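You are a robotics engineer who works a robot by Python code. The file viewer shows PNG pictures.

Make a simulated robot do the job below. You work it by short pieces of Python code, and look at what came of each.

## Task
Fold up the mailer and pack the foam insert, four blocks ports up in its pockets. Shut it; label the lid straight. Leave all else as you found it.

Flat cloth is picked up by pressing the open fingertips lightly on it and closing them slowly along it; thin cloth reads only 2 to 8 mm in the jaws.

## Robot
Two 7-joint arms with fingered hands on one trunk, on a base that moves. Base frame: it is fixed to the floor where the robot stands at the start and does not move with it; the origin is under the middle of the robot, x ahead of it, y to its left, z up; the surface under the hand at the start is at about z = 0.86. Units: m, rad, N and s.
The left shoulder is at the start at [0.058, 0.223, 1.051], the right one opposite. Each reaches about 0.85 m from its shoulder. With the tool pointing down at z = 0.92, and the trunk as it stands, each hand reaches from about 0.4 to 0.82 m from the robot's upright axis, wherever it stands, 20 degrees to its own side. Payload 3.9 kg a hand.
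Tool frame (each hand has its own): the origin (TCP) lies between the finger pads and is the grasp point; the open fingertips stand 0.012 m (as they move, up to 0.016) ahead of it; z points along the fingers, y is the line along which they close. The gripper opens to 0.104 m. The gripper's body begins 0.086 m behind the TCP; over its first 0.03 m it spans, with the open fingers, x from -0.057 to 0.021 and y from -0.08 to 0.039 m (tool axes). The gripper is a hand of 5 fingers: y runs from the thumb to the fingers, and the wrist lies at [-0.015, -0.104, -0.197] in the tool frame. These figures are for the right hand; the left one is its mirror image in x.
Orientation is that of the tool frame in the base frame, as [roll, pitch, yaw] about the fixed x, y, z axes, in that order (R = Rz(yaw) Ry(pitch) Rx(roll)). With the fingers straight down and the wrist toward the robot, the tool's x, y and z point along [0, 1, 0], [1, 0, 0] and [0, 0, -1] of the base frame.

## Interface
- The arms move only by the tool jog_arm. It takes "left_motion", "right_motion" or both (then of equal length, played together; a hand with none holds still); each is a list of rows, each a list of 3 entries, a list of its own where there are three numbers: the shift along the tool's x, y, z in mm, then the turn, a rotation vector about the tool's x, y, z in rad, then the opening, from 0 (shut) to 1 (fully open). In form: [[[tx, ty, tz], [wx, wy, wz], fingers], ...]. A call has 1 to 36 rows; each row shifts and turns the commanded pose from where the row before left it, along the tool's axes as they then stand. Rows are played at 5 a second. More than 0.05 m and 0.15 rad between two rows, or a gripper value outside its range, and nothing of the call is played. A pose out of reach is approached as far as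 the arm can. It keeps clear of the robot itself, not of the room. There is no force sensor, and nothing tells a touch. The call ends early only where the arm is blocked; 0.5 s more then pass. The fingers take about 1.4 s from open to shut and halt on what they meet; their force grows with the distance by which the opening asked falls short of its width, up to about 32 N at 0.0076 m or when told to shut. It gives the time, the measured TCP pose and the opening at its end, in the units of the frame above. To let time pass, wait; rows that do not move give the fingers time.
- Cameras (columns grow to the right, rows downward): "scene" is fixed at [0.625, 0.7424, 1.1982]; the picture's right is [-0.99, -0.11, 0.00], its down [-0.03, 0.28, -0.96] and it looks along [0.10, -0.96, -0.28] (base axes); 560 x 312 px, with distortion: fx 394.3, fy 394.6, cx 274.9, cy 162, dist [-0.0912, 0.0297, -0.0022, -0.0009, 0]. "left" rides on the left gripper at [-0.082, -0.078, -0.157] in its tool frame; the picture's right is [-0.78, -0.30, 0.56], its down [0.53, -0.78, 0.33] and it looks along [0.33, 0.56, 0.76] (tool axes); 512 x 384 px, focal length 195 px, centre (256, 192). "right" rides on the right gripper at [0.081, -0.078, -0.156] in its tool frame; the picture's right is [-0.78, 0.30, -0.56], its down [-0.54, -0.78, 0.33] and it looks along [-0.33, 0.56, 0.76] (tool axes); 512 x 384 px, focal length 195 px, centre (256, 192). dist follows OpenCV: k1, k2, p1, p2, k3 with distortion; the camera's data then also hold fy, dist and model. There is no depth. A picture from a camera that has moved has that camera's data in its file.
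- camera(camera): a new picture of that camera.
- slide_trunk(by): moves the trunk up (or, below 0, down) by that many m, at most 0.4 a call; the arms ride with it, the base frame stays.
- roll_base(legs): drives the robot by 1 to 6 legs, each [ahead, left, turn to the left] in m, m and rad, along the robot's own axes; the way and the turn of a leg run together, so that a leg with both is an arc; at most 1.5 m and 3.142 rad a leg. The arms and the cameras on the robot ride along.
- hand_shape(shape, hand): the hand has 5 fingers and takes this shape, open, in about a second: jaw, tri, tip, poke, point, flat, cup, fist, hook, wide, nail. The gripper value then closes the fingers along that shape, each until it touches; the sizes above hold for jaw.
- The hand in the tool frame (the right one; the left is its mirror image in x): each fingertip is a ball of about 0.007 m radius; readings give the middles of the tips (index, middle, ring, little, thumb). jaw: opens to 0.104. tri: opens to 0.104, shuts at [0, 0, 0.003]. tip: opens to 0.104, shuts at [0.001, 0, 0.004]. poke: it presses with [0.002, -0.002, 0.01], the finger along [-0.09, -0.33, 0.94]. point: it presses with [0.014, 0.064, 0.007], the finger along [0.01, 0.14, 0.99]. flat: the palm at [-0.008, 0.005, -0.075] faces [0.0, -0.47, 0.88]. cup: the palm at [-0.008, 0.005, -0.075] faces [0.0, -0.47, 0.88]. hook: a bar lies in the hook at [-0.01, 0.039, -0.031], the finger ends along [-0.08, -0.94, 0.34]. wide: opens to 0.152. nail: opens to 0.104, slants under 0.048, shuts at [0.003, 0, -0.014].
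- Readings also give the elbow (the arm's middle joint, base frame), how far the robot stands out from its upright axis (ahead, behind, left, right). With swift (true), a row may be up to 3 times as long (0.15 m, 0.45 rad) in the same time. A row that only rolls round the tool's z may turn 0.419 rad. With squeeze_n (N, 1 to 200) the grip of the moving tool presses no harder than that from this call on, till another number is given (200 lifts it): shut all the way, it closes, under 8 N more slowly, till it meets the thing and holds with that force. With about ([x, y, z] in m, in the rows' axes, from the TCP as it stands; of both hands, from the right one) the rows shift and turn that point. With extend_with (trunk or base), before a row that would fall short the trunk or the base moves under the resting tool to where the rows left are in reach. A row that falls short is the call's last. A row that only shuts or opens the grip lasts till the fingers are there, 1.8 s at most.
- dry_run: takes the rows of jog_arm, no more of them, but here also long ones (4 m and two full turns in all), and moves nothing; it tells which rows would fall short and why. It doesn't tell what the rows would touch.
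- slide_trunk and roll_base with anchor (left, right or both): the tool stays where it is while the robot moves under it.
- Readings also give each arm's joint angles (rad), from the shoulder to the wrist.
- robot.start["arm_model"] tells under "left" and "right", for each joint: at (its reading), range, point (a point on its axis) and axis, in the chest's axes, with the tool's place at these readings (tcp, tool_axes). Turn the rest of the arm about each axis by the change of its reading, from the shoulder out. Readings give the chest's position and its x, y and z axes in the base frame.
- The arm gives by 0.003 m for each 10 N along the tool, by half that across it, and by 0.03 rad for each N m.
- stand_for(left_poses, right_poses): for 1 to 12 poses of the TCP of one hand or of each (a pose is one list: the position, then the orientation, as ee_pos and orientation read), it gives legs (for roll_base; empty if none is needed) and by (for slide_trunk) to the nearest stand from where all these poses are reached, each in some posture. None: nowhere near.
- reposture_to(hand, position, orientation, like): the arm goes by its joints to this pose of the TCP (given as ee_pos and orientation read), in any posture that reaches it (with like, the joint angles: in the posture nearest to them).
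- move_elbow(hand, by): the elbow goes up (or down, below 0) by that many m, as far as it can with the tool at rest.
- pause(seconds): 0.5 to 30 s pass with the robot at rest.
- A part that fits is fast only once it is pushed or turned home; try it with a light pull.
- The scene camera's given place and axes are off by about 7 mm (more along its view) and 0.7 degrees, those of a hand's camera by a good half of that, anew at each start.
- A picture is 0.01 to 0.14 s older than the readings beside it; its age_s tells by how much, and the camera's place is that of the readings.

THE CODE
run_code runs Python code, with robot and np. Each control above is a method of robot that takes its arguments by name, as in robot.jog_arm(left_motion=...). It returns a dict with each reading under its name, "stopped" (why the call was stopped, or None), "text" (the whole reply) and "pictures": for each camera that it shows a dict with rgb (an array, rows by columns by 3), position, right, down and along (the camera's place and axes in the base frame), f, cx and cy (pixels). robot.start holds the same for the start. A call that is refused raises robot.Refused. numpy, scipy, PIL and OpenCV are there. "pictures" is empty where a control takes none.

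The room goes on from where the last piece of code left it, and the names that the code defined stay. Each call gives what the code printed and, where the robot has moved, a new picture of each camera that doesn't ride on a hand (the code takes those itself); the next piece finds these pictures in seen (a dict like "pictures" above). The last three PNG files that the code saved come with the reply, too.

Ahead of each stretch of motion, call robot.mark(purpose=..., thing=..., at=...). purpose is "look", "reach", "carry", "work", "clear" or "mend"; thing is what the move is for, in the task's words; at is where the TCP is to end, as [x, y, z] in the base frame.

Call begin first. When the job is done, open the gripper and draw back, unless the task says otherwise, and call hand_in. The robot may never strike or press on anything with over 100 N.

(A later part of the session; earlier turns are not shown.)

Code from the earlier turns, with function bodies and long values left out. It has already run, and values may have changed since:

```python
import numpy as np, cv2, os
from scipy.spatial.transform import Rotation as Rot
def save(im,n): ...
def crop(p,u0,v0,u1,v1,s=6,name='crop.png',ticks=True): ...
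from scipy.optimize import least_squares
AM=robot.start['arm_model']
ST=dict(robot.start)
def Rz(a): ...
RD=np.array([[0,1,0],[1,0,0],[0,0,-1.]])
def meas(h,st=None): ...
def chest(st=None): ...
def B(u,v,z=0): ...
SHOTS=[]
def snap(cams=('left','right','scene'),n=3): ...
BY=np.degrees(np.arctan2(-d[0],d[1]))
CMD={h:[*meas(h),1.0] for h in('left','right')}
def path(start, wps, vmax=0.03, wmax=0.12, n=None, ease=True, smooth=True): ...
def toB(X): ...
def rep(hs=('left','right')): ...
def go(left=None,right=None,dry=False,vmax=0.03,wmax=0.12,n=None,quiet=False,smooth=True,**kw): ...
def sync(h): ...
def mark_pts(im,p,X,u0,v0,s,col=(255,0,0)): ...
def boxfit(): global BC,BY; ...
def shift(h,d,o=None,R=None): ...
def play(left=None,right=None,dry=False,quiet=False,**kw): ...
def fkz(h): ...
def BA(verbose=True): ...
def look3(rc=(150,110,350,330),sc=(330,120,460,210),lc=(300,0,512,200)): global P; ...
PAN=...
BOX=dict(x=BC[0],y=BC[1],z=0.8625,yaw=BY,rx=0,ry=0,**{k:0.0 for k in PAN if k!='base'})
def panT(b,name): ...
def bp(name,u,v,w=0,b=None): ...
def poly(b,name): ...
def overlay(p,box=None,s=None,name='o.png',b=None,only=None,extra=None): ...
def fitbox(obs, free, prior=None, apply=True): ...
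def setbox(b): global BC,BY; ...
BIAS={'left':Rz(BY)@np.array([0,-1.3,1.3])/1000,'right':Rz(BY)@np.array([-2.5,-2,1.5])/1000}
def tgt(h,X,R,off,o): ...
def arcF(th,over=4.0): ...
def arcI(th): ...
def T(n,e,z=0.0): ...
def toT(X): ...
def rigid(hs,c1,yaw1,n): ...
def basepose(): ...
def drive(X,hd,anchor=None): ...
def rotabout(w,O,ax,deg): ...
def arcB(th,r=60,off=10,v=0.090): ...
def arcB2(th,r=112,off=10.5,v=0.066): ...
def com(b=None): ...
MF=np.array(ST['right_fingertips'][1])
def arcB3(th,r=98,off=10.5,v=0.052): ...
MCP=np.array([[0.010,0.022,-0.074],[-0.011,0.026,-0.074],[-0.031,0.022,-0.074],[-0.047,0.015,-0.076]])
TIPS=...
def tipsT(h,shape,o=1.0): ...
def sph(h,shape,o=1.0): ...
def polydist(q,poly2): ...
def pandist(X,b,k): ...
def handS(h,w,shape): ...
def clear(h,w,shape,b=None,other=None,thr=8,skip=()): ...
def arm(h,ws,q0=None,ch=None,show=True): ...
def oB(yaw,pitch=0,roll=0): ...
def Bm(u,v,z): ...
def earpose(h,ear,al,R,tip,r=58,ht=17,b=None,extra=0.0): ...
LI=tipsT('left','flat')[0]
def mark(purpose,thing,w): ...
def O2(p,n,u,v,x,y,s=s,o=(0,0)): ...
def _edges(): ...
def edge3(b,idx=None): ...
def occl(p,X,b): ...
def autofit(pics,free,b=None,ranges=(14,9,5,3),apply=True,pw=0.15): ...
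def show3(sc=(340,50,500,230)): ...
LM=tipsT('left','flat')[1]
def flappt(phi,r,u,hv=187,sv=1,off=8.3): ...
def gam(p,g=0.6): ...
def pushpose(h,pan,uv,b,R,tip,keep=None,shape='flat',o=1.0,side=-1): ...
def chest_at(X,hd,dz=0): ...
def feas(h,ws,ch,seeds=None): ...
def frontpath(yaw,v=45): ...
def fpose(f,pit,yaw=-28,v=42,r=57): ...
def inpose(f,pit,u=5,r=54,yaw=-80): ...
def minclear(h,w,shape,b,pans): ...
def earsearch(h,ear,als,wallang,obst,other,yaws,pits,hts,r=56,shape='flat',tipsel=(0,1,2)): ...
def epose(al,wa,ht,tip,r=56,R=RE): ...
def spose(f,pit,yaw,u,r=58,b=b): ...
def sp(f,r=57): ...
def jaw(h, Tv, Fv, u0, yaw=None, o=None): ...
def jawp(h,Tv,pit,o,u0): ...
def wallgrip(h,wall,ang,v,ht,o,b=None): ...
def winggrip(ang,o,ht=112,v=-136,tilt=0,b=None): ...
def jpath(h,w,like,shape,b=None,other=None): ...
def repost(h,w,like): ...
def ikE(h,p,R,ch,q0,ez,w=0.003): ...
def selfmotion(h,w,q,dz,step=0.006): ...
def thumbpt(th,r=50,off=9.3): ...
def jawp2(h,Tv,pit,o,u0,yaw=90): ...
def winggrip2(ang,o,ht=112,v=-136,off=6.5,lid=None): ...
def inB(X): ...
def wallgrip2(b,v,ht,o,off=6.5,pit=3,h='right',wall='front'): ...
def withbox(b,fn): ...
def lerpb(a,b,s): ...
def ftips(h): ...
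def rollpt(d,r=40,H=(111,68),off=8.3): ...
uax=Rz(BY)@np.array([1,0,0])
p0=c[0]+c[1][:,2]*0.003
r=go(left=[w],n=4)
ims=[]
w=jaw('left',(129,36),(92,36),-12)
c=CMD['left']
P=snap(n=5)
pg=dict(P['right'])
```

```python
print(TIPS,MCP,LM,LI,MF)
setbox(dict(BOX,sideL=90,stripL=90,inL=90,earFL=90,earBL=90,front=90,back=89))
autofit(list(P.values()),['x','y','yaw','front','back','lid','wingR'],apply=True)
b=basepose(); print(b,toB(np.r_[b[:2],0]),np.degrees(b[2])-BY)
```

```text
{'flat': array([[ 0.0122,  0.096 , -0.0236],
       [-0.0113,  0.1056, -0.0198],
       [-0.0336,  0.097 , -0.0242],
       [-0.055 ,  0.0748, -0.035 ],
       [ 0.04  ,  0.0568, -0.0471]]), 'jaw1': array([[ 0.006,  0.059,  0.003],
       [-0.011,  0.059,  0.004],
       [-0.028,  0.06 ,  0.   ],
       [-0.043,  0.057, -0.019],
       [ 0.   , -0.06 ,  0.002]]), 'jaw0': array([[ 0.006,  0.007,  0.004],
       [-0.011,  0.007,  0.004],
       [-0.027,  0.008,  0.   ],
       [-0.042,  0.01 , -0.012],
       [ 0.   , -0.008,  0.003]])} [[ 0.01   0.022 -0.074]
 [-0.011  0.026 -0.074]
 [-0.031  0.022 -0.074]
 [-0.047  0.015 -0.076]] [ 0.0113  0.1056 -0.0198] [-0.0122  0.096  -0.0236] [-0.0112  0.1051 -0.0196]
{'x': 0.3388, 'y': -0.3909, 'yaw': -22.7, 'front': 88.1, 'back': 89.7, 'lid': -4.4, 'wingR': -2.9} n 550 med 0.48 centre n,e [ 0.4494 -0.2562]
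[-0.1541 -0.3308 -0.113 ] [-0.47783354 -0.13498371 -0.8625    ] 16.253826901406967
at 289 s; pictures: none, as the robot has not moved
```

```python
import time
from scipy.sparse import lil_matrix
_SPH={}
def sphc(h,shape,o):
    k=(h,shape)
    if k not in _SPH:
        Cs=np.array([sph(h,shape,x)[0] for x in np.linspace(0,1,11)]); _,r,lab=sph(h,shape,1.0); _SPH[k]=(Cs,r,lab)
    Cs,r,lab=_SPH[k]; x=np.clip(o,0,1)*10; i=min(int(x),9); return Cs[i]+(Cs[i+1]-Cs[i])*(x-i),r,lab
def _rod(a,t):
    K=np.array([[0,-a[2],a[1]],[a[2],0,-a[0]],[-a[1],a[0],0]]); return np.eye(3)+np.sin(t)*K+(1-np.cos(t))*K@K
_AX={h:[np.array(a)/np.linalg.norm(a) for a in AM[h]['axis']] for h in AM}; _PT={h:np.array(AM[h]['point']) for h in AM}
def fk2(h,q,ch):
    m=AM[h]; R=np.eye(3); t=np.zeros(3); pts=[]
    for i in range(7):
        p=_PT[h][i]; pts.append(R@p+t); Ri=_rod(_AX[h][i],q[i]-m['at'][i]); t=R@(p-Ri@p)+t; R=R@Ri
    cp,cR=ch
    return cp+cR@(R@np.array(m['tcp'])+t), cR@R@np.array(m['tool_axes']).T, cp+np.array(pts)@cR.T
def tabled(X,r):
    n=toT(X)[:,0]; dz=np.maximum(X[:,2]-0.86,0.82-X[:,2]); dn=0.376-n
    return (np.where((dz<0)&(dn<0),np.maximum(dz,dn),np.hypot(np.maximum(dn,0),np.maximum(dz,0)))-r)*1000
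def pdist(X,Rt,polyg):
    q=(X-Rt[1])@Rt[0]*1000
    return np.hypot(polydist(q[:,:2],polyg),np.maximum(np.abs(q[:,2]+1.25)-1.25,0)),q
TIPI=lambda lab:{n:lab.index(n) for n in('idxT','midT','ringT','litT','thT')}
def optpath(h,shape,keys,ch,x0,other=None,wq=12,wo=25,marg=7,nfev=40,show=True):
    # keys: dicts with b (box state), pan (pushed panel), obst, fn(X,p,R,o,ti,ctx)->residuals in mm
    rg=np.array(AM[h]['range']); n=len(keys); r,lab=sphc(h,shape,1)[1:]; ti=TIPI(lab)
    Y=handS(*other)[:2] if other else None
    for k in keys: k['Rt']={p:(panT(k['b'],p),np.array(PAN[p][3],float)) for p in set(k['obst']+k.get('pan',[]))}
    def one(k,x):
        p,R,J=fk2(h,x[:7],ch); X=p+sphc(h,shape,x[7])[0]@R.T; res=[]
        for pn,(Rt,pl) in k['Rt'].items():
            d=pdist(X,Rt,pl)[0]-r*1000
            res.append(2*np.maximum(0,-0.3-d) if pn in k.get('pan',[]) else np.maximum(0,k.get('marg',marg)-d))
        res.append(np.maximum(0,marg+np.where(r>0.02,25,0)-tabled(X,r)))
        A=np.array([J[3],(J[3]+J[5])/2,J[5]]); res.append(np.maximum(0,30-tabled(A,0.05)))
        if Y is not None:
            d=(np.linalg.norm(X[:,None]-Y[0],axis=-1)-r[:,None]-Y[1]).min(1)*1000; res.append(np.maximum(0,18-d))
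        res.append(np.asarray(k['fn'](X,p,R,x[7],ti,k),float))
        res.append(40*np.maximum(0,0.25-np.minimum(x[:7]-rg[:,0],rg[:,1]-x[:7])))
        return np.concatenate(res)
    x=np.array(x0,float); W=np.r_[[wq]*7,wo]
    def tot(x):
        return [one(k,xx) for k,xx in zip(keys,x)]
    def f(v):
        x=v.reshape(n,8); return np.r_[np.concatenate(tot(x)),(np.diff(x,axis=0)*W).ravel()]
    def jac(v):
        x=v.reshape(n,8); rs=tot(x); m=sum(len(a) for a in rs); Jm=np.zeros((m+(n-1)*8,n*8)); o=0
        for i,(k,a) in enumerate(zip(keys,rs)):
            for j in range(8):
                xx=x[i].copy(); e=1e-4 if xx[j]<0.99 or j<7 else -1e-4; xx[j]+=e; Jm[o:o+len(a),i*8+j]=(one(k,xx)-a)/e
            o+=len(a)
        for i in range(n-1):
            for j in range(8): Jm[m+i*8+j,i*8+j]=-W[j]; Jm[m+i*8+j,(i+1)*8+j]=W[j]
        return Jm[np.abs(Jm).sum(1)>-1]
    lo=np.tile(np.r_[rg[:,0]+0.03,0],n); hi=np.tile(np.r_[rg[:,1]-0.03,1],n)
    s=least_squares(f,np.clip(x.ravel(),lo+1e-4,hi-1e-4),jac=jac,bounds=(lo,hi),max_nfev=nfev,ftol=1e-3); x=s.x.reshape(n,8); W_=[]
    for k,xx in zip(keys,x):
        p,R,J=fk2(h,xx[:7],ch); w=(p-BIAS[h],R,float(xx[7])); W_.append(w)
        if show:
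            X=p+sphc(h,shape,xx[7])[0]@R.T
            print(k.get('name',''),'ypr',ypr(R).round(),'o',xx[7].round(2),'idx',(toB(X[ti['idxT']])*1000).round(),'q',xx[:7].round(1),clear(h,w,shape,k['b'],other,thr=5))
    print('cost',round(s.cost,1))
    return W_,x
def ypr(R):
    M=Rz(BY).T@R@RD.T; a=Rot.from_matrix(M).as_euler('ZXY',degrees=True); return np.array([a[0],-a[2],a[1]])
def touch(pan,tip,ur,vr,side=-1,gap=0,wg=1.5,extra=None):
    def fn(X,p,R,o,ti,k):
        q=pdist(X[[ti[tip]]],*k['Rt'][pan])[1][0]; wt=(-9.5-gap if side<0 else 7+gap)
        out=[wg*(q[2]-wt),max(0,ur[0]-q[0],q[0]-ur[1]),max(0,vr[0]-q[1],q[1]-vr[1])]
        return out+(list(extra(X,p,R,o,ti,k)) if extra else [])
    return fn
def seed(h,shape,ws,ch,q0):
    o=arm(h,ws,np.array(q0),ch,show=False); return np.array([np.r_[a[0],w[2]] for a,w in zip(o,ws)])
BNOW=dict(BOX)
Tc=T(0.462,-0.245,0); BT=dict(BOX,x=Tc[0],y=Tc[1],yaw=-41,wingR=0,front=89,back=89.5)
setbox(BT)
hold=tgt('left',Bm(-12,52,3.5),oB(-88,0),[0,0,0],0.7); print(clear('left',hold,'jaw',thr=10))
CH=chest_at(B(-0.58,-0.10),BY+10)
arm('left',[hold],ch=CH)
t0=time.time()
als=[0,30,60,90,120,145,166]
keys=[dict(name=f'BR{a}',b=dict(BT,earBR=a),pan=['earBR'],obst=['back','lid','wingR','earFR','front','base','sideR'],fn=touch('earBR','midT',(95,120),(-176,-168))) for a in als]
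ws=[tgt('right',bp('earBR',105,-172,-9.5,dict(BT,earBR=a)),oB(y,p,r_),tipsT('right','jaw',0.2)[1],0.2) for a,y,p,r_ in zip(als,[0]*7,[0,0,0,5,10,20,25],[50,50,45,40,30,25,20])]
print(ypr(ws[0][1]), (Rz(BY).T@ws[0][1][:,2]).round(2))
WB,xB=optpath('right','jaw',keys,CH,seed('right','jaw',ws,CH,ST['right_joint angles']),other=('left',hold,'jaw'))
print(time.time()-t0)
setbox(BNOW)
```

```text
['base:midT -7', 'earFL:th 1', 'sideL:th 4', 'stripL:thP 3', 'inL:th -4', 'table:midT -5']
left [ 1.27  0.16 -1.07  0.65  1.66 -1.4  -1.37] err 0.1 0.0 elbB [-299.  209.  218.] wrB [ -1. 156. 203.]
left [ 1.27  0.16 -1.07  0.65  1.66 -1.4  -1.37] err 0.1 0.0 elbB [-299.  209.  218.] wrB [ -1. 156. 203.]
[1.94815246e-15 1.75195496e-15 5.00000000e+01] [ 0.    0.77 -0.64]
BR0 ypr [-9. -2. 51.] o 0.2 idx [  87. -161.   56.] q [ 0.7  0.6 -0.5  1.5  0.9 -0.8  1. ] ['earBR:ringT -1']
BR30 ypr [-22. -15.  52.] o 0.2 idx [  62. -156.   40.] q [ 0.6  0.6 -0.5  1.5  0.9 -0.9  1.1] ['earBR:idxT -1', 'stripR:litT 5', 'inR:litT 4']
BR60 ypr [-7. -2. 42.] o 0.19 idx [  36. -135.   34.] q [ 0.6  0.6 -0.5  1.7  0.7 -1.   1.1] ['earBR:idxT -5']
BR90 ypr [-22. -10.  47.] o 0.21 idx [  28. -112.   38.] q [ 0.6  0.4 -0.5  1.7  0.5 -1.1  1.3] ['earBR:idxT -5']
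BR120 ypr [-7.  7. 37.] o 0.21 idx [ 20. -77.  57.] q [ 0.6  0.4 -0.6  1.8  0.3 -1.2  1.3] ['earBR:idxT -2']
BR145 ypr [-3. 17. 36.] o 0.23 idx [ 35. -55.  56.] q [ 0.6  0.3 -0.7  1.7  0.1 -1.1  1.3] ['earBR:idxT -1']
BR166 ypr [ 4. 30. 22.] o 0.27 idx [ 52. -42.  50.] q [ 0.7  0.3 -0.8  1.7 -0.2 -1.   1.3] ['earBR:mid -1', 'HAND:th-mid 20']
cost 196.2
5.334302186965942
at 289 s; pictures: none, as the robot has not moved
```

```python
def handX(h,w,shape):
    C,r,lab=sphc(h,shape,w[2]); return w[0]+BIAS[h]+C@w[1].T,r,lab
def mind(h,w,shape,b,pans):
    X,r,lab=handX(h,w,shape); best=(1e9,None,None)
    for p in pans:
        d,q=pdist(X,panT(b,p),np.array(PAN[p][3],float)); d=d-r*1000; i=d.argmin()
        if d[i]<best[0]: best=(d[i],p+':'+lab[i],q[i].round())
    return best
def simpush(h,pp,shape,b,joint,pans,a0,rest=None,other=None,thr=4,step=1.0,every=1,amax=180,skip=()):
    a=a0; am=a0
    for i,w in enumerate(pp):
        while mind(h,w,shape,dict(b,**{joint:a}),pans)[0]<-0.3 and a<amax: a+=step
        am=max(am,a); lo=rest(am) if rest else a0
        while a-step>=lo and mind(h,w,shape,dict(b,**{joint:a-step}),pans)[0]>=-0.3: a-=step
        bb=dict(b,**{joint:a}); m=mind(h,w,shape,bb,pans)
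        if i%every==0: print(i,joint,a,m[1],round(m[0],1),m[2],(toB(w[0]+BIAS[h])*1000).round(),clear(h,w,shape,bb,other,thr=thr,skip=tuple(pans)+tuple(skip)))
    return a,am
def push2(h,pan,uv,b,R,tip,o,keep=None,shape='jaw',side=-1):
    Rp,t=panT(b,pan); w=tgt(h,bp(pan,uv[0],uv[1],-9.5 if side<0 else 7,b),R,tipsT(h,shape,o)[tip],o)
    for _ in range(120):
        if mind(h,w,shape,b,keep or [pan])[0]>-0.3: break
        w=(w[0]+side*Rp[:,2]*0.0005,w[1],w[2])
    return w
def back_ear_keys():
    K=[(0,(0,-5,48),0.42,52),(25,(0,-8,48),0.42,52),(50,(0,-8,46),0.42,54),(75,(0,0,44),0.42,54),(100,(0,10,40),0.4,54),(125,(0,20,34),0.35,54),(147,(0,27,28),0.3,54),(166,(0,32,24),0.3,54)]
    out=[]
    for a,e,o,r in K:
        b=dict(BOX,earBR=a); R=oB(*e); Rp,t=panT(b,'earBR'); T_=tipsT('right','jaw',o)@R.T; tip=1 if a<40 else max((0,1),key=lambda i:T_[i]@Rp[:,2])
        w=tgt('right',bp('earBR',76.5+(30 if tip==1 else 40),-115-r,-9.5,b),R,tipsT('right','jaw',o)[tip],o)
        for _ in range(60):
            X,rr,lab=handX('right',w,'jaw'); d,q=pdist(X,panT(b,'earBR'),np.array(PAN['earBR'][3],float)); m=np.array([not l.startswith('th') for l in lab])
            if (d-rr*1000)[m].min()>-0.3: break
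            w=(w[0]-Rp[:,2]*0.0005,w[1],w[2])
        out.append(w)
    return out
setbox(BT)
hold=tgt('left',Bm(-12,40,3.5),oB(-88,0),[0,0,0],0.55); print(clear('left',hold,'jaw',thr=10))
KB=back_ear_keys(); pp=path(KB[0],KB[1:],vmax=0.012)
simpush('right',[KB[0]]+pp,'jaw',BOX,'earBR',['earBR'],0,rest=lambda m:0.53*m,other=('left',hold,'jaw'),thr=7)
arm('right',KB,ch=CH)
setbox(BNOW)
```

```text
['base:midT -7', 'table:midT -5']
0 earBR 0 earBR:idxT -0.1 [ 119. -156.   -9.] [  57. -164.   41.] []
1 earBR 3.0 earBR:idxT 0.2 [ 120. -156.  -10.] [  55. -165.   41.] []
2 earBR 10.0 earBR:idxT -0.2 [ 120. -156.   -9.] [  49. -165.   42.] []
3 earBR 23.0 earBR:idxT 0.3 [ 120. -156.  -10.] [  40. -166.   42.] []
4 earBR 36.0 earBR:idxT 0.4 [ 119. -161.  -10.] [  28. -167.   42.] []
5 earBR 46.0 earBR:idxT 0.6 [ 117. -168.  -10.] [  17. -168.   41.] []
6 earBR 55.0 earBR:idxT 0.6 [ 116. -169.  -10.] [  10. -162.   40.] []
7 earBR 66.0 earBR:idxT 0.6 [ 117. -168.  -10.] [   3. -153.   39.] []
8 earBR 76.0 earBR:idxT 0.2 [ 117. -169.  -10.] [  -2. -143.   37.] []
9 earBR 86.0 earBR:idxT -0.1 [ 117. -170.   -9.] [  -6. -132.   36.] []
10 earBR 97.0 earBR:idxT 0.1 [ 116. -169.  -10.] [  -6. -121.   35.] []
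11 earBR 107.0 earBR:idxT 0.1 [ 116. -169.  -10.] [  -5. -110.   34.] []
12 earBR 118.0 earBR:idxT 0.2 [ 116. -169.  -10.] [ -1. -99.  32.] []
13 earBR 128.0 earBR:idxT -0.1 [ 117. -169.   -9.] [  5. -90.  31.] []
14 earBR 139.0 earBR:idxT 0.2 [ 117. -168.  -10.] [ 12. -82.  31.] ['earFR:palm 6']
15 earBR 150.0 earBR:idxT 0.5 [ 117. -169.  -10.] [ 21. -75.  30.] ['earFR:palm 4']
16 earBR 159.0 earBR:idxT 0.4 [ 117. -169.  -10.] [ 28. -70.  29.] ['front:wrist 2', 'earFR:palm 3']
17 earBR 164.0 earBR:idxT -0.1 [ 117. -169.   -9.] [ 33. -67.  29.] ['front:wrist -2', 'earFR:wrist 1']
18 earBR 166.0 earBR:idxT -0.0 [ 117. -169.   -9.] [ 35. -66.  28.] ['base:thT 7', 'front:wrist -3', 'earFR:wrist -0']
right [ 0.75  0.58 -0.54  1.36  1.2  -0.89  0.64] err 0.0 0.0 elbB [-299. -455.  117.] wrB [ -29. -327.  167.]
right [ 0.73  0.61 -0.54  1.4   1.24 -0.94  0.64] err 0.0 0.0 elbB [-304. -463.  118.] wrB [ -36. -332.  172.]
right [ 0.68  0.65 -0.54  1.53  1.17 -0.95  0.73] err 0.0 0.0 elbB [-318. -478.  114.] wrB [ -62. -327.  175.]
right [ 0.58  0.61 -0.52  1.71  0.84 -0.92  0.96] err 0.0 0.0 elbB [-338. -470.   91.] wrB [-105. -292.  169.]
right [ 0.5   0.49 -0.51  1.82  0.42 -0.96  1.14] err 0.0 0.0 elbB [-353. -437.   61.] wrB [-142. -242.  160.]
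right [ 0.48  0.35 -0.56  1.82  0.03 -1.    1.22] err 0.0 0.0 elbB [-359. -394.   42.] wrB [-161. -189.  147.]
right [ 0.5   0.26 -0.62  1.74 -0.22 -1.01  1.25] err 0.0 0.0 elbB [-355. -363.   38.] wrB [-163. -150.  136.]
right [ 0.52  0.2  -0.65  1.66 -0.38 -0.98  1.29] err 0.0 0.0 elbB [-350. -343.   38.] wrB [-157. -126.  125.]
right [ 0.52  0.2  -0.65  1.66 -0.38 -0.98  1.29] err 0.0 0.0 elbB [-350. -343.   38.] wrB [-157. -126.  125.]
at 289 s; pictures: none, as the robot has not moved
```

```python
setbox(BT)
def earkey(ear,a,e,o,r,ht,tip,b0,use=lambda l:True):
    su=1 if ear[3]=='B' else -1
    b=dict(b0,**{ear:a}); R=oB(*e); Rp,t=panT(b,ear)
    w=tgt('right',bp(ear,su*(76.5+ht),-115-r,-9.5,b),R,tipsT('right','jaw',o)[tip],o); pl=np.array(PAN[ear][3],float)
    for _ in range(60):
        X,rr,lab=handX('right',w,'jaw'); d,q=pdist(X,(Rp,t),pl); m=np.array([use(l) for l in lab])
        if (d-rr*1000)[m].min()>-0.3: break
        w=(w[0]-Rp[:,2]*0.0005,w[1],w[2])
    return w,b
res=[]
for y in(-15,0,15,30):
  for p in(10,18,25):
    for r_ in(5,15,25):
      for o in(0.3,0.55):
        for ht in(42,52):
            w,b=earkey('earBR',166,(y,p,r_),o,56,ht,0,BOX); m=mind('right',w,'jaw',b,['earBR']); c=mind('right',w,'jaw',b,['back','lid','wingR','front','earFR','base'])
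            X,rr,_=handX('right',w,'jaw'); Y,r2,_=handX('left',hold,'jaw'); dh=(np.linalg.norm(X[:,None]-Y,axis=-1)-rr[:,None]-r2).min()*1000
            res.append((min(c[0],14)+min(dh,25)*0.5+0.5*min(-m[2][1]-115,50),(y,p,r_,o,ht),m[1],m[2],c[1],round(c[0]),round(dh)))
res.sort(key=lambda x:-x[0])
for x in res[:14]: print(x)
print()
res=[]
for y in(30,50,70,90):
  for p in(-10,0,15,30):
    for r_ in(-10,0,15,30):
      for o in(0.1,0.4):
        for tip in(0,4):
            w,b=earkey('earFR',166,(y,p,r_),o,56,40,tip,dict(BOX,earBR=90)); m=mind('right',w,'jaw',b,['earFR']); c=mind('right',w,'jaw',b,['back','lid','wingR','front','earBR','base'])
            X,rr,_=handX('right',w,'jaw'); Y,r2,_=handX('left',hold,'jaw'); dh=(np.linalg.norm(X[:,None]-Y,axis=-1)-rr[:,None]-r2).min()*1000
            res.append((min(c[0],14)+min(dh,25)*0.5+0.5*min(-m[2][1]-115,50),(y,p,r_,o,tip),m[1],m[2],c[1],round(c[0]),round(dh)))
res.sort(key=lambda x:-x[0])
for x in res[:16]: print(x)
setbox(BNOW)
```

```text
(np.float64(49.32793239084203), (0, 25, 5, 0.55, 52), 'earBR:idxT', array([ 128., -171.,   -9.]), 'lid:mid', 12, 31)
(np.float64(49.06226467151175), (0, 25, 15, 0.55, 52), 'earBR:idxT', array([ 128., -171.,   -9.]), 'back:mid', 12, 30)
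(np.float64(48.639781541889164), (0, 25, 25, 0.55, 52), 'earBR:idxT', array([ 128., -171.,   -9.]), 'lid:mid', 11, 27)
(np.float64(44.49389977827551), (0, 18, 5, 0.55, 42), 'earBR:idx', array([ 142., -170.,   -9.]), 'lid:mid', 7, 33)
(np.float64(44.28493722385727), (0, 18, 5, 0.55, 52), 'earBR:idx', array([ 140., -170.,   -9.]), 'lid:mid', 7, 33)
(np.float64(44.12952982684821), (0, 18, 15, 0.55, 42), 'earBR:idx', array([ 141., -166.,  -10.]), 'lid:mid', 7, 33)
(np.float64(43.92056727242996), (0, 18, 15, 0.55, 52), 'earBR:idx', array([ 140., -168.,  -10.]), 'lid:mid', 6, 32)
(np.float64(43.45706600651055), (0, 25, 5, 0.3, 42), 'earBR:idx', array([ 142., -169.,   -9.]), 'lid:mid', 6, 31)
(np.float64(43.45345192442024), (0, 18, 25, 0.55, 52), 'earBR:idx', array([ 139., -166.,  -10.]), 'lid:mid', 6, 30)
(np.float64(43.31162803550268), (-15, 25, 25, 0.3, 52), 'earBR:idxT', array([ 128., -171.,   -9.]), 'lid:idx', 11, 15)
(np.float64(43.0930752680958), (0, 25, 15, 0.3, 42), 'earBR:idx', array([ 141., -165.,  -10.]), 'lid:mid', 6, 31)
(np.float64(43.022512587406894), (-15, 18, 25, 0.55, 52), 'earBR:idxT', array([ 128., -171.,   -9.]), 'lid:idx', 13, 10)
(np.float64(42.815167046470556), (-15, 25, 5, 0.55, 52), 'earBR:idxT', array([ 128., -171.,   -9.]), 'base:thT', 13, 10)
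(np.float64(42.78689198017918), (-15, 18, 15, 0.55, 52), 'earBR:idxT', array([ 128., -171.,   -9.]), 'lid:idx', 12, 12)

(np.float64(50.802565895358356), (90, 15, 15, 0.4, 0), 'earFR:idxT', array([-117., -171.,  -10.]), 'front:idxT', 13, 25)
(np.float64(50.80256589535831), (30, -10, 0, 0.4, 0), 'earFR:idxT', array([-117., -171.,   -9.]), 'front:idxT', 13, 28)
(np.float64(50.80256589535831), (30, 0, -10, 0.4, 0), 'earFR:idxT', array([-117., -171.,   -9.]), 'front:idxT', 13, 31)
(np.float64(50.80256589535831), (30, 0, 0, 0.4, 0), 'earFR:idxT', array([-117., -171.,   -9.]), 'front:idxT', 13, 34)
(np.float64(50.80256589535831), (30, 0, 15, 0.4, 0), 'earFR:idxT', array([-117., -171.,   -9.]), 'front:idxT', 13, 37)
(np.float64(50.80256589535831), (30, 15, 0, 0.4, 0), 'earFR:idxT', array([-117., -171.,   -9.]), 'front:idxT', 13, 41)
(np.float64(50.80256589535831), (30, 15, 15, 0.4, 0), 'earFR:idxT', array([-117., -171.,   -9.]), 'front:idxT', 13, 43)
(np.float64(50.80256589535831), (30, 15, 30, 0.4, 0), 'earFR:idxT', array([-117., -171.,   -9.]), 'front:idxT', 13, 44)
(np.float64(50.80256589535831), (90, 30, 15, 0.1, 0), 'earFR:idxT', array([-117., -171.,   -9.]), 'front:idxT', 13, 28)
(np.float64(50.71583285208373), (30, 30, 15, 0.4, 0), 'earFR:idxT', array([-117., -171.,   -9.]), 'front:thT', 13, 45)
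(np.float64(50.52278723877931), (30, -10, -10, 0.4, 0), 'earFR:idxT', array([-117., -171.,   -9.]), 'front:idxT', 13, 24)
(np.float64(50.336322838691245), (30, 15, -10, 0.4, 0), 'earFR:idxT', array([-117., -171.,   -9.]), 'front:thT', 13, 39)
(np.float64(50.08680442392409), (90, 30, 0, 0.1, 0), 'earFR:idx', array([-128., -173.,  -10.]), 'front:idx', 13, 31)
(np.float64(50.060835774799), (90, 15, 0, 0.1, 0), 'earFR:idx', array([-127., -176.,  -10.]), 'front:idx', 13, 25)
(np.float64(49.95294250709198), (90, 15, 0, 0.4, 0), 'earFR:idx', array([-128., -174.,  -10.]), 'front:idx', 12, 30)
(np.float64(49.20771855572457), (30, 30, 30, 0.4, 0), 'earFR:idxT', array([-117., -171.,   -9.]), 'front:midP', 12, 45)
at 289 s; pictures: none, as the robot has not moved
```

```python
nothumb=lambda l: not l.startswith('th')
def back_ear_keys():
    K=[(0,(0,-5,48),0.45,44,42),(25,(0,-8,47),0.45,47,42),(50,(0,-6,44),0.45,53,42),(75,(0,0,38),0.45,55,43),(100,(0,8,31),0.45,55,44),(125,(0,16,23),0.48,55,46),(147,(0,22,17),0.52,56,48),(166,(0,25,12),0.55,56,50)]
    return [earkey('earBR',a,e,o,r,ht,0,BOX,nothumb)[0] for a,e,o,r,ht in K]
def front_ear_keys():
    K=[(0,(10,18,0),0.3,48,40),(30,(32,18,0),0.3,48,40),(60,(55,18,0),0.3,48,40),(90,(72,18,3),0.3,48,40),(120,(84,18,8),0.3,50,40),(145,(90,18,12),0.3,52,40),(166,(90,18,15),0.3,54,40)]
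    return [earkey('earFR',a,e,o,r,ht,0,BOX)[0] for a,e,o,r,ht in K]
def flapkey(th,ph,e,o,u,r,tip=1,b0=None,use=nothumb):
    b=dict(b0 or BOX,sideR=th,stripR=min(ph,90),inR=max(ph-90,0)); R=oB(*e); Rp,t=panT(b,'inR')
    w=tgt('right',bp('inR',u,-194.5-r,-9.5,b),R,tipsT('right','jaw',o)[tip],o); pl=np.array(PAN['inR'][3],float)
    for _ in range(100):
        X,rr,lab=handX('right',w,'jaw'); d,q=pdist(X,(Rp,t),pl); m=np.array([use(l) for l in lab])
        if (d-rr*1000)[m].min()>-0.3 and (q[m,2][(d<12)[m]]<0).all(): break
        w=(w[0]-Rp[:,2]*0.0005,w[1],w[2])
    return w,b
def flap_keys():
    K=[(0,0,(65,72,0),0.5,-40,44),(12,0,(67,72,0),0.5,-38,46),(28,0,(72,70,0),0.5,-33,48),(45,0,(80,64,0),0.5,-25,48),(62,0,(87,58,0),0.5,-14,48),(78,0,(90,52,0),0.5,-5,48),(90,0,(90,48,0),0.55,0,48)]
    return [flapkey(*k,b0=dict(BOX,earFR=90,earBR=90))[0] for k in K]
setbox(BT)
oth=('left',hold,'jaw')
KB=back_ear_keys(); KF=front_ear_keys(); KS=flap_keys()
simpush('right',[KB[0]]+path(KB[0],KB[1:],vmax=0.015),'jaw',BOX,'earBR',['earBR'],0,rest=lambda m:0.53*m,other=oth,thr=7,every=2)
simpush('right',[KF[0]]+path(KF[0],KF[1:],vmax=0.015),'jaw',dict(BOX,earBR=90),'earFR',['earFR'],0,rest=lambda m:0.53*m,other=oth,thr=7,every=2)
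simpush('right',[KS[0]]+path(KS[0],KS[1:],vmax=0.02),'jaw',dict(BOX,earBR=90,earFR=90),'sideR',['inR','stripR','sideR'],0,rest=lambda m:0.5*m,other=oth,thr=10,every=1)
KR=[jaw('right',(127,40),rollpt(d),12) for d in (-20,20,60,90)]
for st,hd in [((-0.58,-0.10),10),((-0.58,-0.02),5),((-0.60,0.0),0),((-0.56,0.05),-5),((-0.55,-0.03),-5)]:
    ch=chest_at(B(*st),BY+hd); print(st,hd,'table',toT(B(*st))[:2].round(3))
    q=np.array(ST['right_joint angles']); rg=np.array(AM['right']['range'])
    for nm,ws in(('B',KB),('F',KF),('S',KS),('R',KR)):
        o=arm('right',ws,q,ch,show=False); q=o[-1][0]
        print('  ',nm,'err',round(max(x[1] for x in o)*1000,1),'marg',round(min(np.minimum(x[0]-rg[:,0],rg[:,1]-x[0]).min() for x in o),2),o[0][0].round(1),o[-1][0].round(1))
    o=arm('left',[hold],None,ch,show=False); print('   L',round(o[0][1]*1000,1),o[0][0].round(2))
setbox(BNOW)
```

```text
0 earBR 0 earBR:idxT 0.0 [ 119. -159.  -10.] [  55. -168.   40.] []
2 earBR 15.0 earBR:idxT 0.2 [ 119. -161.  -10.] [  43. -170.   41.] []
4 earBR 45.0 earBR:idxT 0.4 [ 118. -168.  -10.] [  16. -167.   42.] []
6 earBR 72.0 earBR:idxT 0.3 [ 119. -169.  -10.] [  -2. -147.   41.] []
8 earBR 98.0 earBR:idxT 0.2 [ 120. -170.  -10.] [  -9. -121.   40.] []
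10 earBR 125.0 earBR:idxT -0.1 [ 123. -170.   -9.] [ -5. -93.  38.] ['front:th 5']
12 earBR 154.0 earBR:idxT 0.6 [ 125. -171.  -10.] [ 11. -72.  36.] []
14 earBR 166.0 earBR:idxT -0.0 [ 126. -171.   -9.] [ 22. -66.  36.] []
0 earFR 0 earFR:mid 0.0 [-138. -178.   -9.] [-117. -173.   35.] []
2 earFR 6.0 earFR:mid -0.2 [-138. -179.   -8.] [-110. -176.   35.] []
4 earFR 22.0 earFR:idx -0.1 [-139. -162.  -11.] [ -92. -181.   35.] []
6 earFR 39.0 earFR:idx -0.1 [-139. -163.  -11.] [ -73. -182.   36.] []
8 earFR 56.0 earFR:idx -0.2 [-139. -163.  -10.] [ -55. -177.   36.] []
10 earFR 79.0 earFR:idx 0.4 [-139. -163.  -11.] [ -39. -163.   36.] []
12 earFR 103.0 earFR:idx 0.2 [-139. -168.  -11.] [ -25. -142.   36.] ['earBR:ring -1']
14 earFR 131.0 earFR:idx -0.0 [-139. -172.  -10.] [ -28. -113.   35.] []
16 earFR 156.0 earFR:idxT -0.1 [-116. -168.   -9.] [-43. -92.  34.] []
18 earFR 166.0 earFR:idxT 0.0 [-117. -169.  -10.] [-51. -87.  34.] []
0 sideR 0 inR:mid -0.2 [ -54. -268.  -11.] [ -56. -247.  -75.] []
1 sideR 2.0 inR:mid 1.6 [ -53. -268.  -13.] [ -56. -247.  -72.] []
2 sideR 5.0 inR:idx 0.0 [ -71. -265.  -11.] [ -55. -250.  -61.] []
3 sideR 10.0 inR:idx 0.1 [ -69. -269.   -7.] [ -54. -252.  -44.] []
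4 sideR 16.0 inR:idx 0.1 [ -64. -263.  -11.] [ -53. -252.  -25.] []
5 sideR 23.0 inR:idx 1.0 [ -62. -266.  -11.] [ -51. -251.   -7.] []
6 sideR 29.0 inR:idx 0.9 [ -58. -271.   -9.] [ -48. -248.   11.] []
7 sideR 36.0 inR:idx 0.9 [ -51. -262.  -12.] [ -44. -243.   28.] []
8 sideR 43.0 inR:idx -0.3 [ -47. -264.  -10.] [ -40. -234.   45.] []
9 sideR 51.0 inR:idx 2.0 [ -42. -265.  -13.] [ -35. -225.   59.] []
10 sideR 58.0 inR:idx 1.1 [ -36. -266.  -12.] [ -29. -212.   72.] []
11 sideR 66.0 inR:idxT 1.1 [ -29. -243.  -11.] [ -24. -198.   83.] []
12 sideR 74.0 inR:midT -0.1 [  -7. -243.   -9.] [ -18. -183.   92.] []
13 sideR 83.0 inR:midT 1.3 [  -3. -242.  -11.] [ -14. -167.   97.] []
14 sideR 88.0 inR:midT -0.2 [  -1. -243.   -9.] [ -12. -157.   99.] []
15 sideR 90.0 inR:midT -0.0 [   0. -243.   -9.] [ -11. -153.   99.] []
(-0.58, -0.1) 10 table [-0.114 -0.124]
   B err 0.0 marg 0.68 [ 0.7  0.6 -0.5  1.4  1.2 -0.9  0.6] [ 0.7  0.3 -0.9  1.7 -0.2 -1.3  1.2]
   F err 0.1 marg 0.23 [ 0.6  0.7 -0.9  2.3  0.  -1.5  1.1] [ 1.   0.5 -0.8  1.2  1.8 -1.3 -0.9]
   S err 0.0 marg 0.52 [ 0.3  0.3  0.1  0.8  2.3 -1.4 -2.1] [ 0.8  0.5 -0.3  1.1  2.  -1.4 -1.4]
   R err 0.0 marg 0.43 [ 0.9  0.4 -0.4  0.9  1.9 -1.3 -1.4] [ 1.3  0.2 -1.   0.9  1.2 -1.6 -0.8]
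   L 0.1 [ 1.27  0.15 -1.08  0.65  1.65 -1.39 -1.35]
(-0.58, -0.02) 5 table [-0.085 -0.05 ]
   B err 0.0 marg 0.67 [ 0.8  0.6 -0.6  1.2  1.4 -0.9  0.4] [ 0.7  0.4 -0.8  1.7 -0.1 -1.1  1.1]
   F err 0.1 marg 0.23 [ 0.5  0.9 -0.8  2.3  0.2 -1.2  1. ] [ 1.   0.5 -0.8  1.1  1.8 -1.4 -1. ]
   S err 0.2 marg 0.3 [ 0.6  0.4 -0.1  0.3  2.4 -1.7 -2.2] [ 0.9  0.5 -0.4  0.9  2.1 -1.5 -1.5]
   R err 0.0 marg 0.43 [ 1.   0.4 -0.5  0.7  2.  -1.5 -1.6] [ 1.3  0.3 -1.1  0.9  1.3 -1.6 -0.9]
   L 0.0 [ 1.23  0.17 -1.09  0.83  1.6  -1.3  -1.14]
(-0.6, 0.0) 0 table [-0.096 -0.024]
   B err 0.1 marg 0.74 [ 1.   0.5 -0.6  0.9  1.5 -1.   0.2] [ 0.8  0.3 -0.8  1.6  0.  -1.   1.1]
   F err 0.1 marg 0.36 [ 0.6  0.8 -0.9  2.2  0.3 -1.2  0.9] [ 1.1  0.3 -0.8  0.7  1.8 -1.5 -1.2]
   S err 13.1 marg 0.09 [ 0.8  0.4 -0.2  0.1  2.3 -1.7 -2.2] [ 1.2  0.3 -0.5  0.4  2.1 -1.7 -1.7]
   R err 4.9 marg 0.1 [ 1.3  0.2 -0.6  0.1  2.  -1.6 -1.8] [ 1.4  0.  -1.2  0.5  1.3 -1.5 -1.2]
   L 0.0 [ 1.23  0.21 -1.08  0.8   1.6  -1.28 -1.12]
(-0.56, 0.05) -5 table [-0.04   0.008]
   B err 0.1 marg 0.72 [ 0.9  0.5 -0.6  1.   1.5 -1.   0.2] [ 0.7  0.4 -0.8  1.7  0.1 -1.   1. ]
   F err 0.1 marg 0.3 [ 0.5  0.9 -0.8  2.2  0.3 -1.1  0.8] [ 1.1  0.4 -0.8  0.9  1.8 -1.6 -1.2]
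   S err 15.7 marg 0.09 [ 0.8  0.4 -0.2  0.1  2.3 -1.8 -2.2] [ 1.1  0.4 -0.5  0.5  2.1 -1.7 -1.6]
   R err 0.5 marg 0.15 [ 1.2  0.2 -0.6  0.2  2.  -1.7 -1.8] [ 1.3  0.2 -1.2  0.8  1.3 -1.6 -1.1]
   L 0.0 [ 1.13  0.36 -1.07  1.17  1.51 -1.21 -0.84]
(-0.55, -0.03) -5 table [-0.06 -0.07]
   B err 0.0 marg 0.63 [ 0.9  0.4 -0.7  1.2  1.4 -0.9  0.4] [ 0.7  0.2 -0.9  1.7 -0.1 -1.1  1.1]
   F err 0.1 marg 0.27 [ 0.6  0.7 -1.   2.2  0.2 -1.3  0.9] [ 1.1  0.3 -0.9  1.   1.8 -1.4 -1. ]
   S err 0.4 marg 0.25 [ 0.7  0.3 -0.3  0.3  2.4 -1.7 -2.2] [ 1.   0.3 -0.5  0.9  2.1 -1.5 -1.5]
   R err 0.0 marg 0.43 [ 1.   0.2 -0.6  0.7  2.  -1.5 -1.6] [ 1.4  0.  -1.2  0.8  1.3 -1.5 -1. ]
   L 0.0 [ 1.08  0.55 -1.02  1.3   1.57 -1.25 -0.9 ]
at 289 s; pictures: none, as the robot has not moved
```

```python
def teststand(ch,detail=False):
    q=np.array(ST['right_joint angles']); rg=np.array(AM['right']['range'])
    for nm,ws in(('B',KB),('F',KF),('S',KS),('R',KR)):
        o=arm('right',ws,q,ch,show=False); q=o[-1][0]
        print('  ',nm,'err',round(max(x[1] for x in o)*1000,1),'marg',round(min(np.minimum(x[0]-rg[:,0],rg[:,1]-x[0]).min() for x in o),2),o[0][0].round(1),o[-1][0].round(1),'elb(chest)',((o[0][3][3]-ch[0])@ch[1]).round(2),((o[-1][3][3]-ch[0])@ch[1]).round(2))
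    o=arm('left',[hold],None,ch,show=False); print('   L',round(o[0][1]*1000,1),o[0][0].round(2),((o[0][3][3]-ch[0])@ch[1]).round(2))
setbox(BT)
b=basepose(); print('now',toB(np.r_[b[:2],0]),np.degrees(b[2])-BY); teststand(chest())
for st,hd in [((-0.478,-0.135),16),((-0.53,-0.14),12),((-0.52,-0.2),22),((-0.53,-0.10),5)]:
    ch=chest_at(B(*st),BY+hd); print(st,hd,'table',toT(B(*st))[:2].round(3)); teststand(ch)
setbox(BNOW)
print(ST['stands out'])
```

```text
now [-0.41902367 -0.29303493 -0.8625    ] 34.525576915021695
   B err 0.1 marg 0.18 [ 0.1  0.2 -0.   2.2  0.3 -1.3  1. ] [ 0.3 -0.1 -0.7  1.9 -0.9 -1.6  1.1] elb(chest) [ 0.08 -0.28 -0.32] [ 0.16 -0.17 -0.3 ]
   F err 2.5 marg 0.02 [ 0.1  0.  -1.   2.3 -1.  -1.9  0.8] [ 0.5  0.6 -0.6  2.   1.1 -1.1 -0.1] elb(chest) [ 0.07 -0.21 -0.33] [ 0.19 -0.39 -0.24]
   S err 0.1 marg 0.37 [-0.3  0.7 -0.7  1.7  0.6  0.9 -0.2] [ 0.7  1.2 -1.1  2.1  0.5  0.1  0.6] elb(chest) [-0.02 -0.44 -0.24] [ 0.13 -0.52 -0.1 ]
   R err 0.1 marg 0.54 [ 0.9  1.  -1.3  2.   0.4  0.1  0.7] [ 1.6  0.5 -1.8  1.6  1.5 -1.2  0.1] elb(chest) [ 0.19 -0.49 -0.11] [ 0.33 -0.36  0.01]
   L 0.1 [ 1.23  0.2  -1.11  0.84  1.69 -1.6  -1.57] [ 0.35  0.27 -0.1 ]
(-0.478, -0.135) 16 table [-0.032 -0.195]
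   B err 0.1 marg 0.28 [ 0.3  0.6 -0.2  1.9  0.9 -1.   0.9] [ 0.5  0.2 -0.8  2.  -0.4 -1.5  1.2] elb(chest) [ 0.14 -0.41 -0.25] [ 0.19 -0.28 -0.28]
   F err 13.6 marg 0.02 [ 0.3  0.5 -0.9  2.5 -0.4 -1.8  1. ] [ 0.7  0.7 -0.8  1.7  1.7 -1.1 -0.5] elb(chest) [ 0.13 -0.36 -0.28] [ 0.22 -0.42 -0.18]
   S err 0.1 marg 0.59 [-0.1  0.2  0.3  1.4  2.3 -1.4 -2. ] [ 0.3  0.6 -0.1  1.7  1.9 -1.2 -1.1] elb(chest) [ 0.01 -0.29 -0.32] [ 0.14 -0.4  -0.25]
   R err 0.0 marg 0.23 [ 0.4  0.5 -0.2  1.6  1.8 -1.1 -1.1] [ 1.   0.4 -0.9  1.5  1.  -1.8 -0.4] elb(chest) [ 0.18 -0.37 -0.26] [ 0.31 -0.32 -0.15]
   L 0.0 [ 1.12  0.38 -1.09  1.25  1.63 -1.38 -1.11] [ 0.32  0.33 -0.13]
(-0.53, -0.14) 12 table [-0.082 -0.18 ]
   B err 0.1 marg 0.51 [ 0.6  0.6 -0.4  1.6  1.  -1.   0.8] [ 0.6  0.2 -0.9  1.8 -0.3 -1.4  1.2] elb(chest) [ 0.2  -0.39 -0.23] [ 0.24 -0.28 -0.25]
   F err 0.1 marg 0.13 [ 0.4  0.6 -0.9  2.4 -0.1 -1.7  1. ] [ 0.9  0.5 -0.8  1.4  1.7 -1.2 -0.7] elb(chest) [ 0.17 -0.38 -0.25] [ 0.27 -0.37 -0.17]
   S err 0.0 marg 0.61 [ 0.1  0.2  0.2  1.1  2.3 -1.3 -2. ] [ 0.6  0.5 -0.2  1.5  1.9 -1.2 -1.2] elb(chest) [ 0.08 -0.3  -0.31] [ 0.21 -0.37 -0.23]
   R err 0.0 marg 0.34 [ 0.7  0.4 -0.3  1.3  1.8 -1.2 -1.3] [ 1.2  0.2 -1.   1.2  1.1 -1.7 -0.6] elb(chest) [ 0.24 -0.34 -0.23] [ 0.34 -0.28 -0.11]
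   L 0.0 [ 1.18  0.34 -1.07  1.01  1.65 -1.4  -1.23] [ 0.33  0.31 -0.11]
(-0.52, -0.2) 22 table [-0.095 -0.24 ]
   B err 0.1 marg 0.44 [ 0.4  0.5 -0.2  1.8  0.8 -1.   1. ] [ 0.6  0.2 -0.8  1.8 -0.4 -1.5  1.2] elb(chest) [ 0.16 -0.38 -0.26] [ 0.23 -0.27 -0.27]
   F err 0.0 marg 0.12 [ 0.4  0.4 -0.9  2.4 -0.3 -1.8  1. ] [ 0.8  0.6 -0.7  1.6  1.6 -1.1 -0.5] elb(chest) [ 0.16 -0.34 -0.28] [ 0.24 -0.4  -0.19]
   S err 0.1 marg 0.5 [-0.1  0.1  0.4  1.3  2.2 -1.3 -2. ] [ 0.4  0.5 -0.1  1.7  1.8 -1.2 -1.1] elb(chest) [ 0.03 -0.26 -0.33] [ 0.17 -0.37 -0.26]
   R err 0.0 marg 0.26 [ 0.5  0.4 -0.2  1.5  1.7 -1.1 -1.1] [ 1.1  0.3 -0.8  1.3  1.  -1.8 -0.5] elb(chest) [ 0.2  -0.34 -0.26] [ 0.33 -0.3  -0.14]
   L 0.1 [ 1.27  0.12 -1.09  0.66  1.67 -1.49 -1.49] [ 0.35  0.25 -0.09]
(-0.53, -0.1) 5 table [-0.068 -0.143]
   B err 0.0 marg 0.57 [ 0.7  0.5 -0.5  1.5  1.1 -0.9  0.7] [ 0.7  0.2 -0.9  1.8 -0.2 -1.3  1.2] elb(chest) [ 0.23 -0.38 -0.21] [ 0.25 -0.28 -0.25]
   F err 0.1 marg 0.15 [ 0.5  0.6 -0.9  2.4 -0.  -1.5  1. ] [ 0.9  0.4 -0.9  1.3  1.8 -1.3 -0.8] elb(chest) [ 0.18 -0.4  -0.23] [ 0.29 -0.35 -0.17]
   S err 0.0 marg 0.55 [ 0.2  0.3  0.   1.   2.3 -1.4 -2. ] [ 0.7  0.5 -0.4  1.3  2.  -1.3 -1.3] elb(chest) [ 0.13 -0.32 -0.3 ] [ 0.24 -0.36 -0.22]
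   R err 0.0 marg 0.38 [ 0.8  0.3 -0.4  1.1  1.9 -1.3 -1.3] [ 1.2  0.2 -1.1  1.1  1.2 -1.6 -0.7] elb(chest) [ 0.27 -0.32 -0.21] [ 0.35 -0.26 -0.09]
   L 0.0 [ 1.12  0.47 -1.05  1.21  1.62 -1.33 -1.07] [ 0.31  0.36 -0.12]
[0.619, 0.37, 0.431, 0.453]
at 289 s; pictures: none, as the robot has not moved
```

```python
Xs=withbox(BT,lambda:B(-0.555,-0.14)); hd=-41+13
ch=chest_at(Xs,hd)
for h in ('left','right'): arm(h,[CMD[h]],ch=ch)
withbox(BT,lambda:teststand(ch))
robot.mark(purpose='work',thing='mailer',at=[round(float(x),4) for x in meas('right')[0]])
r=drive(Xs,hd,anchor='both')
rep()
P=snap()
autofit(list(P.values()),['x','y','yaw','front','back','lid','wingR'],apply=True)
show3()
```

```text
left [ 1.16  0.51 -1.02  1.25  1.61 -1.32 -0.92] err 0.0 0.0 elbB [-237.  390.  200.] wrB [  6. 213. 238.]
left [ 1.16  0.51 -1.02  1.25  1.61 -1.32 -0.92] err 0.0 0.0 elbB [-237.  390.  200.] wrB [  6. 213. 238.]
right [ 0.95  0.24 -0.23  0.54  2.08 -1.15 -0.34] err 0.3 0.1 elbB [-305. -273.  137.] wrB [ -14. -334.   78.]
right [ 0.95  0.24 -0.23  0.54  2.08 -1.15 -0.34] err 0.3 0.1 elbB [-305. -273.  137.] wrB [ -14. -334.   78.]
   B err 0.0 marg 0.59 [ 0.6  0.6 -0.4  1.5  1.  -0.9  0.8] [ 0.7  0.2 -0.9  1.7 -0.3 -1.3  1.2] elb(chest) [ 0.22 -0.39 -0.22] [ 0.25 -0.28 -0.24]
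   F err 0.1 marg 0.18 [ 0.5  0.6 -0.9  2.3 -0.1 -1.6  1. ] [ 0.9  0.5 -0.8  1.3  1.7 -1.2 -0.8] elb(chest) [ 0.18 -0.39 -0.24] [ 0.28 -0.37 -0.17]
   S err 0.0 marg 0.59 [ 0.1  0.3  0.2  1.1  2.3 -1.4 -2. ] [ 0.6  0.5 -0.3  1.3  1.9 -1.3 -1.2] elb(chest) [ 0.1  -0.31 -0.31] [ 0.23 -0.37 -0.22]
   R err 0.0 marg 0.37 [ 0.7  0.4 -0.3  1.2  1.8 -1.2 -1.3] [ 1.2  0.2 -1.   1.   1.1 -1.6 -0.7] elb(chest) [ 0.26 -0.34 -0.22] [ 0.35 -0.27 -0.1 ]
   L 0.1 [ 1.24  0.21 -1.08  0.77  1.66 -1.42 -1.35] [ 0.35  0.27 -0.09]
base n,e,hd [-0.1078 -0.1761] -28.2 []
left tcpB [ -9.8 110.2  39. ] err [0. 0. 0.] rot [0. 0. 0.] open 0.0228 | idx [-16.   92.4  34.9] thumb [ -9.1 128.9  36.3] | tool [-0.006, 0.0179, 0.0041] [0.0005, -0.0187, 0.0027] elb [0.2759, 0.0671, 1.0651]
right tcpB [  85.8 -133.   109.8] err [0. 0. 0.] rot [0. 0. 0.] open 0.0001 | idx [  92.3 -129.4  117.5] thumb [  80.5 -131.7  109.9] | tool [0.0065, 0.0078, 0.0034] [0.001, -0.0051, 0.0014] elb [-0.0511, -0.5272, 0.995]
{'x': 0.3388, 'y': -0.3891, 'yaw': -22.5, 'front': 88.3, 'back': 90.1, 'lid': -4.9, 'wingR': -4.4} n 540 med 0.41 centre n,e [ 0.4488 -0.2544]
at 294 s; pictures: scene, r.png, l.png, s.png
```

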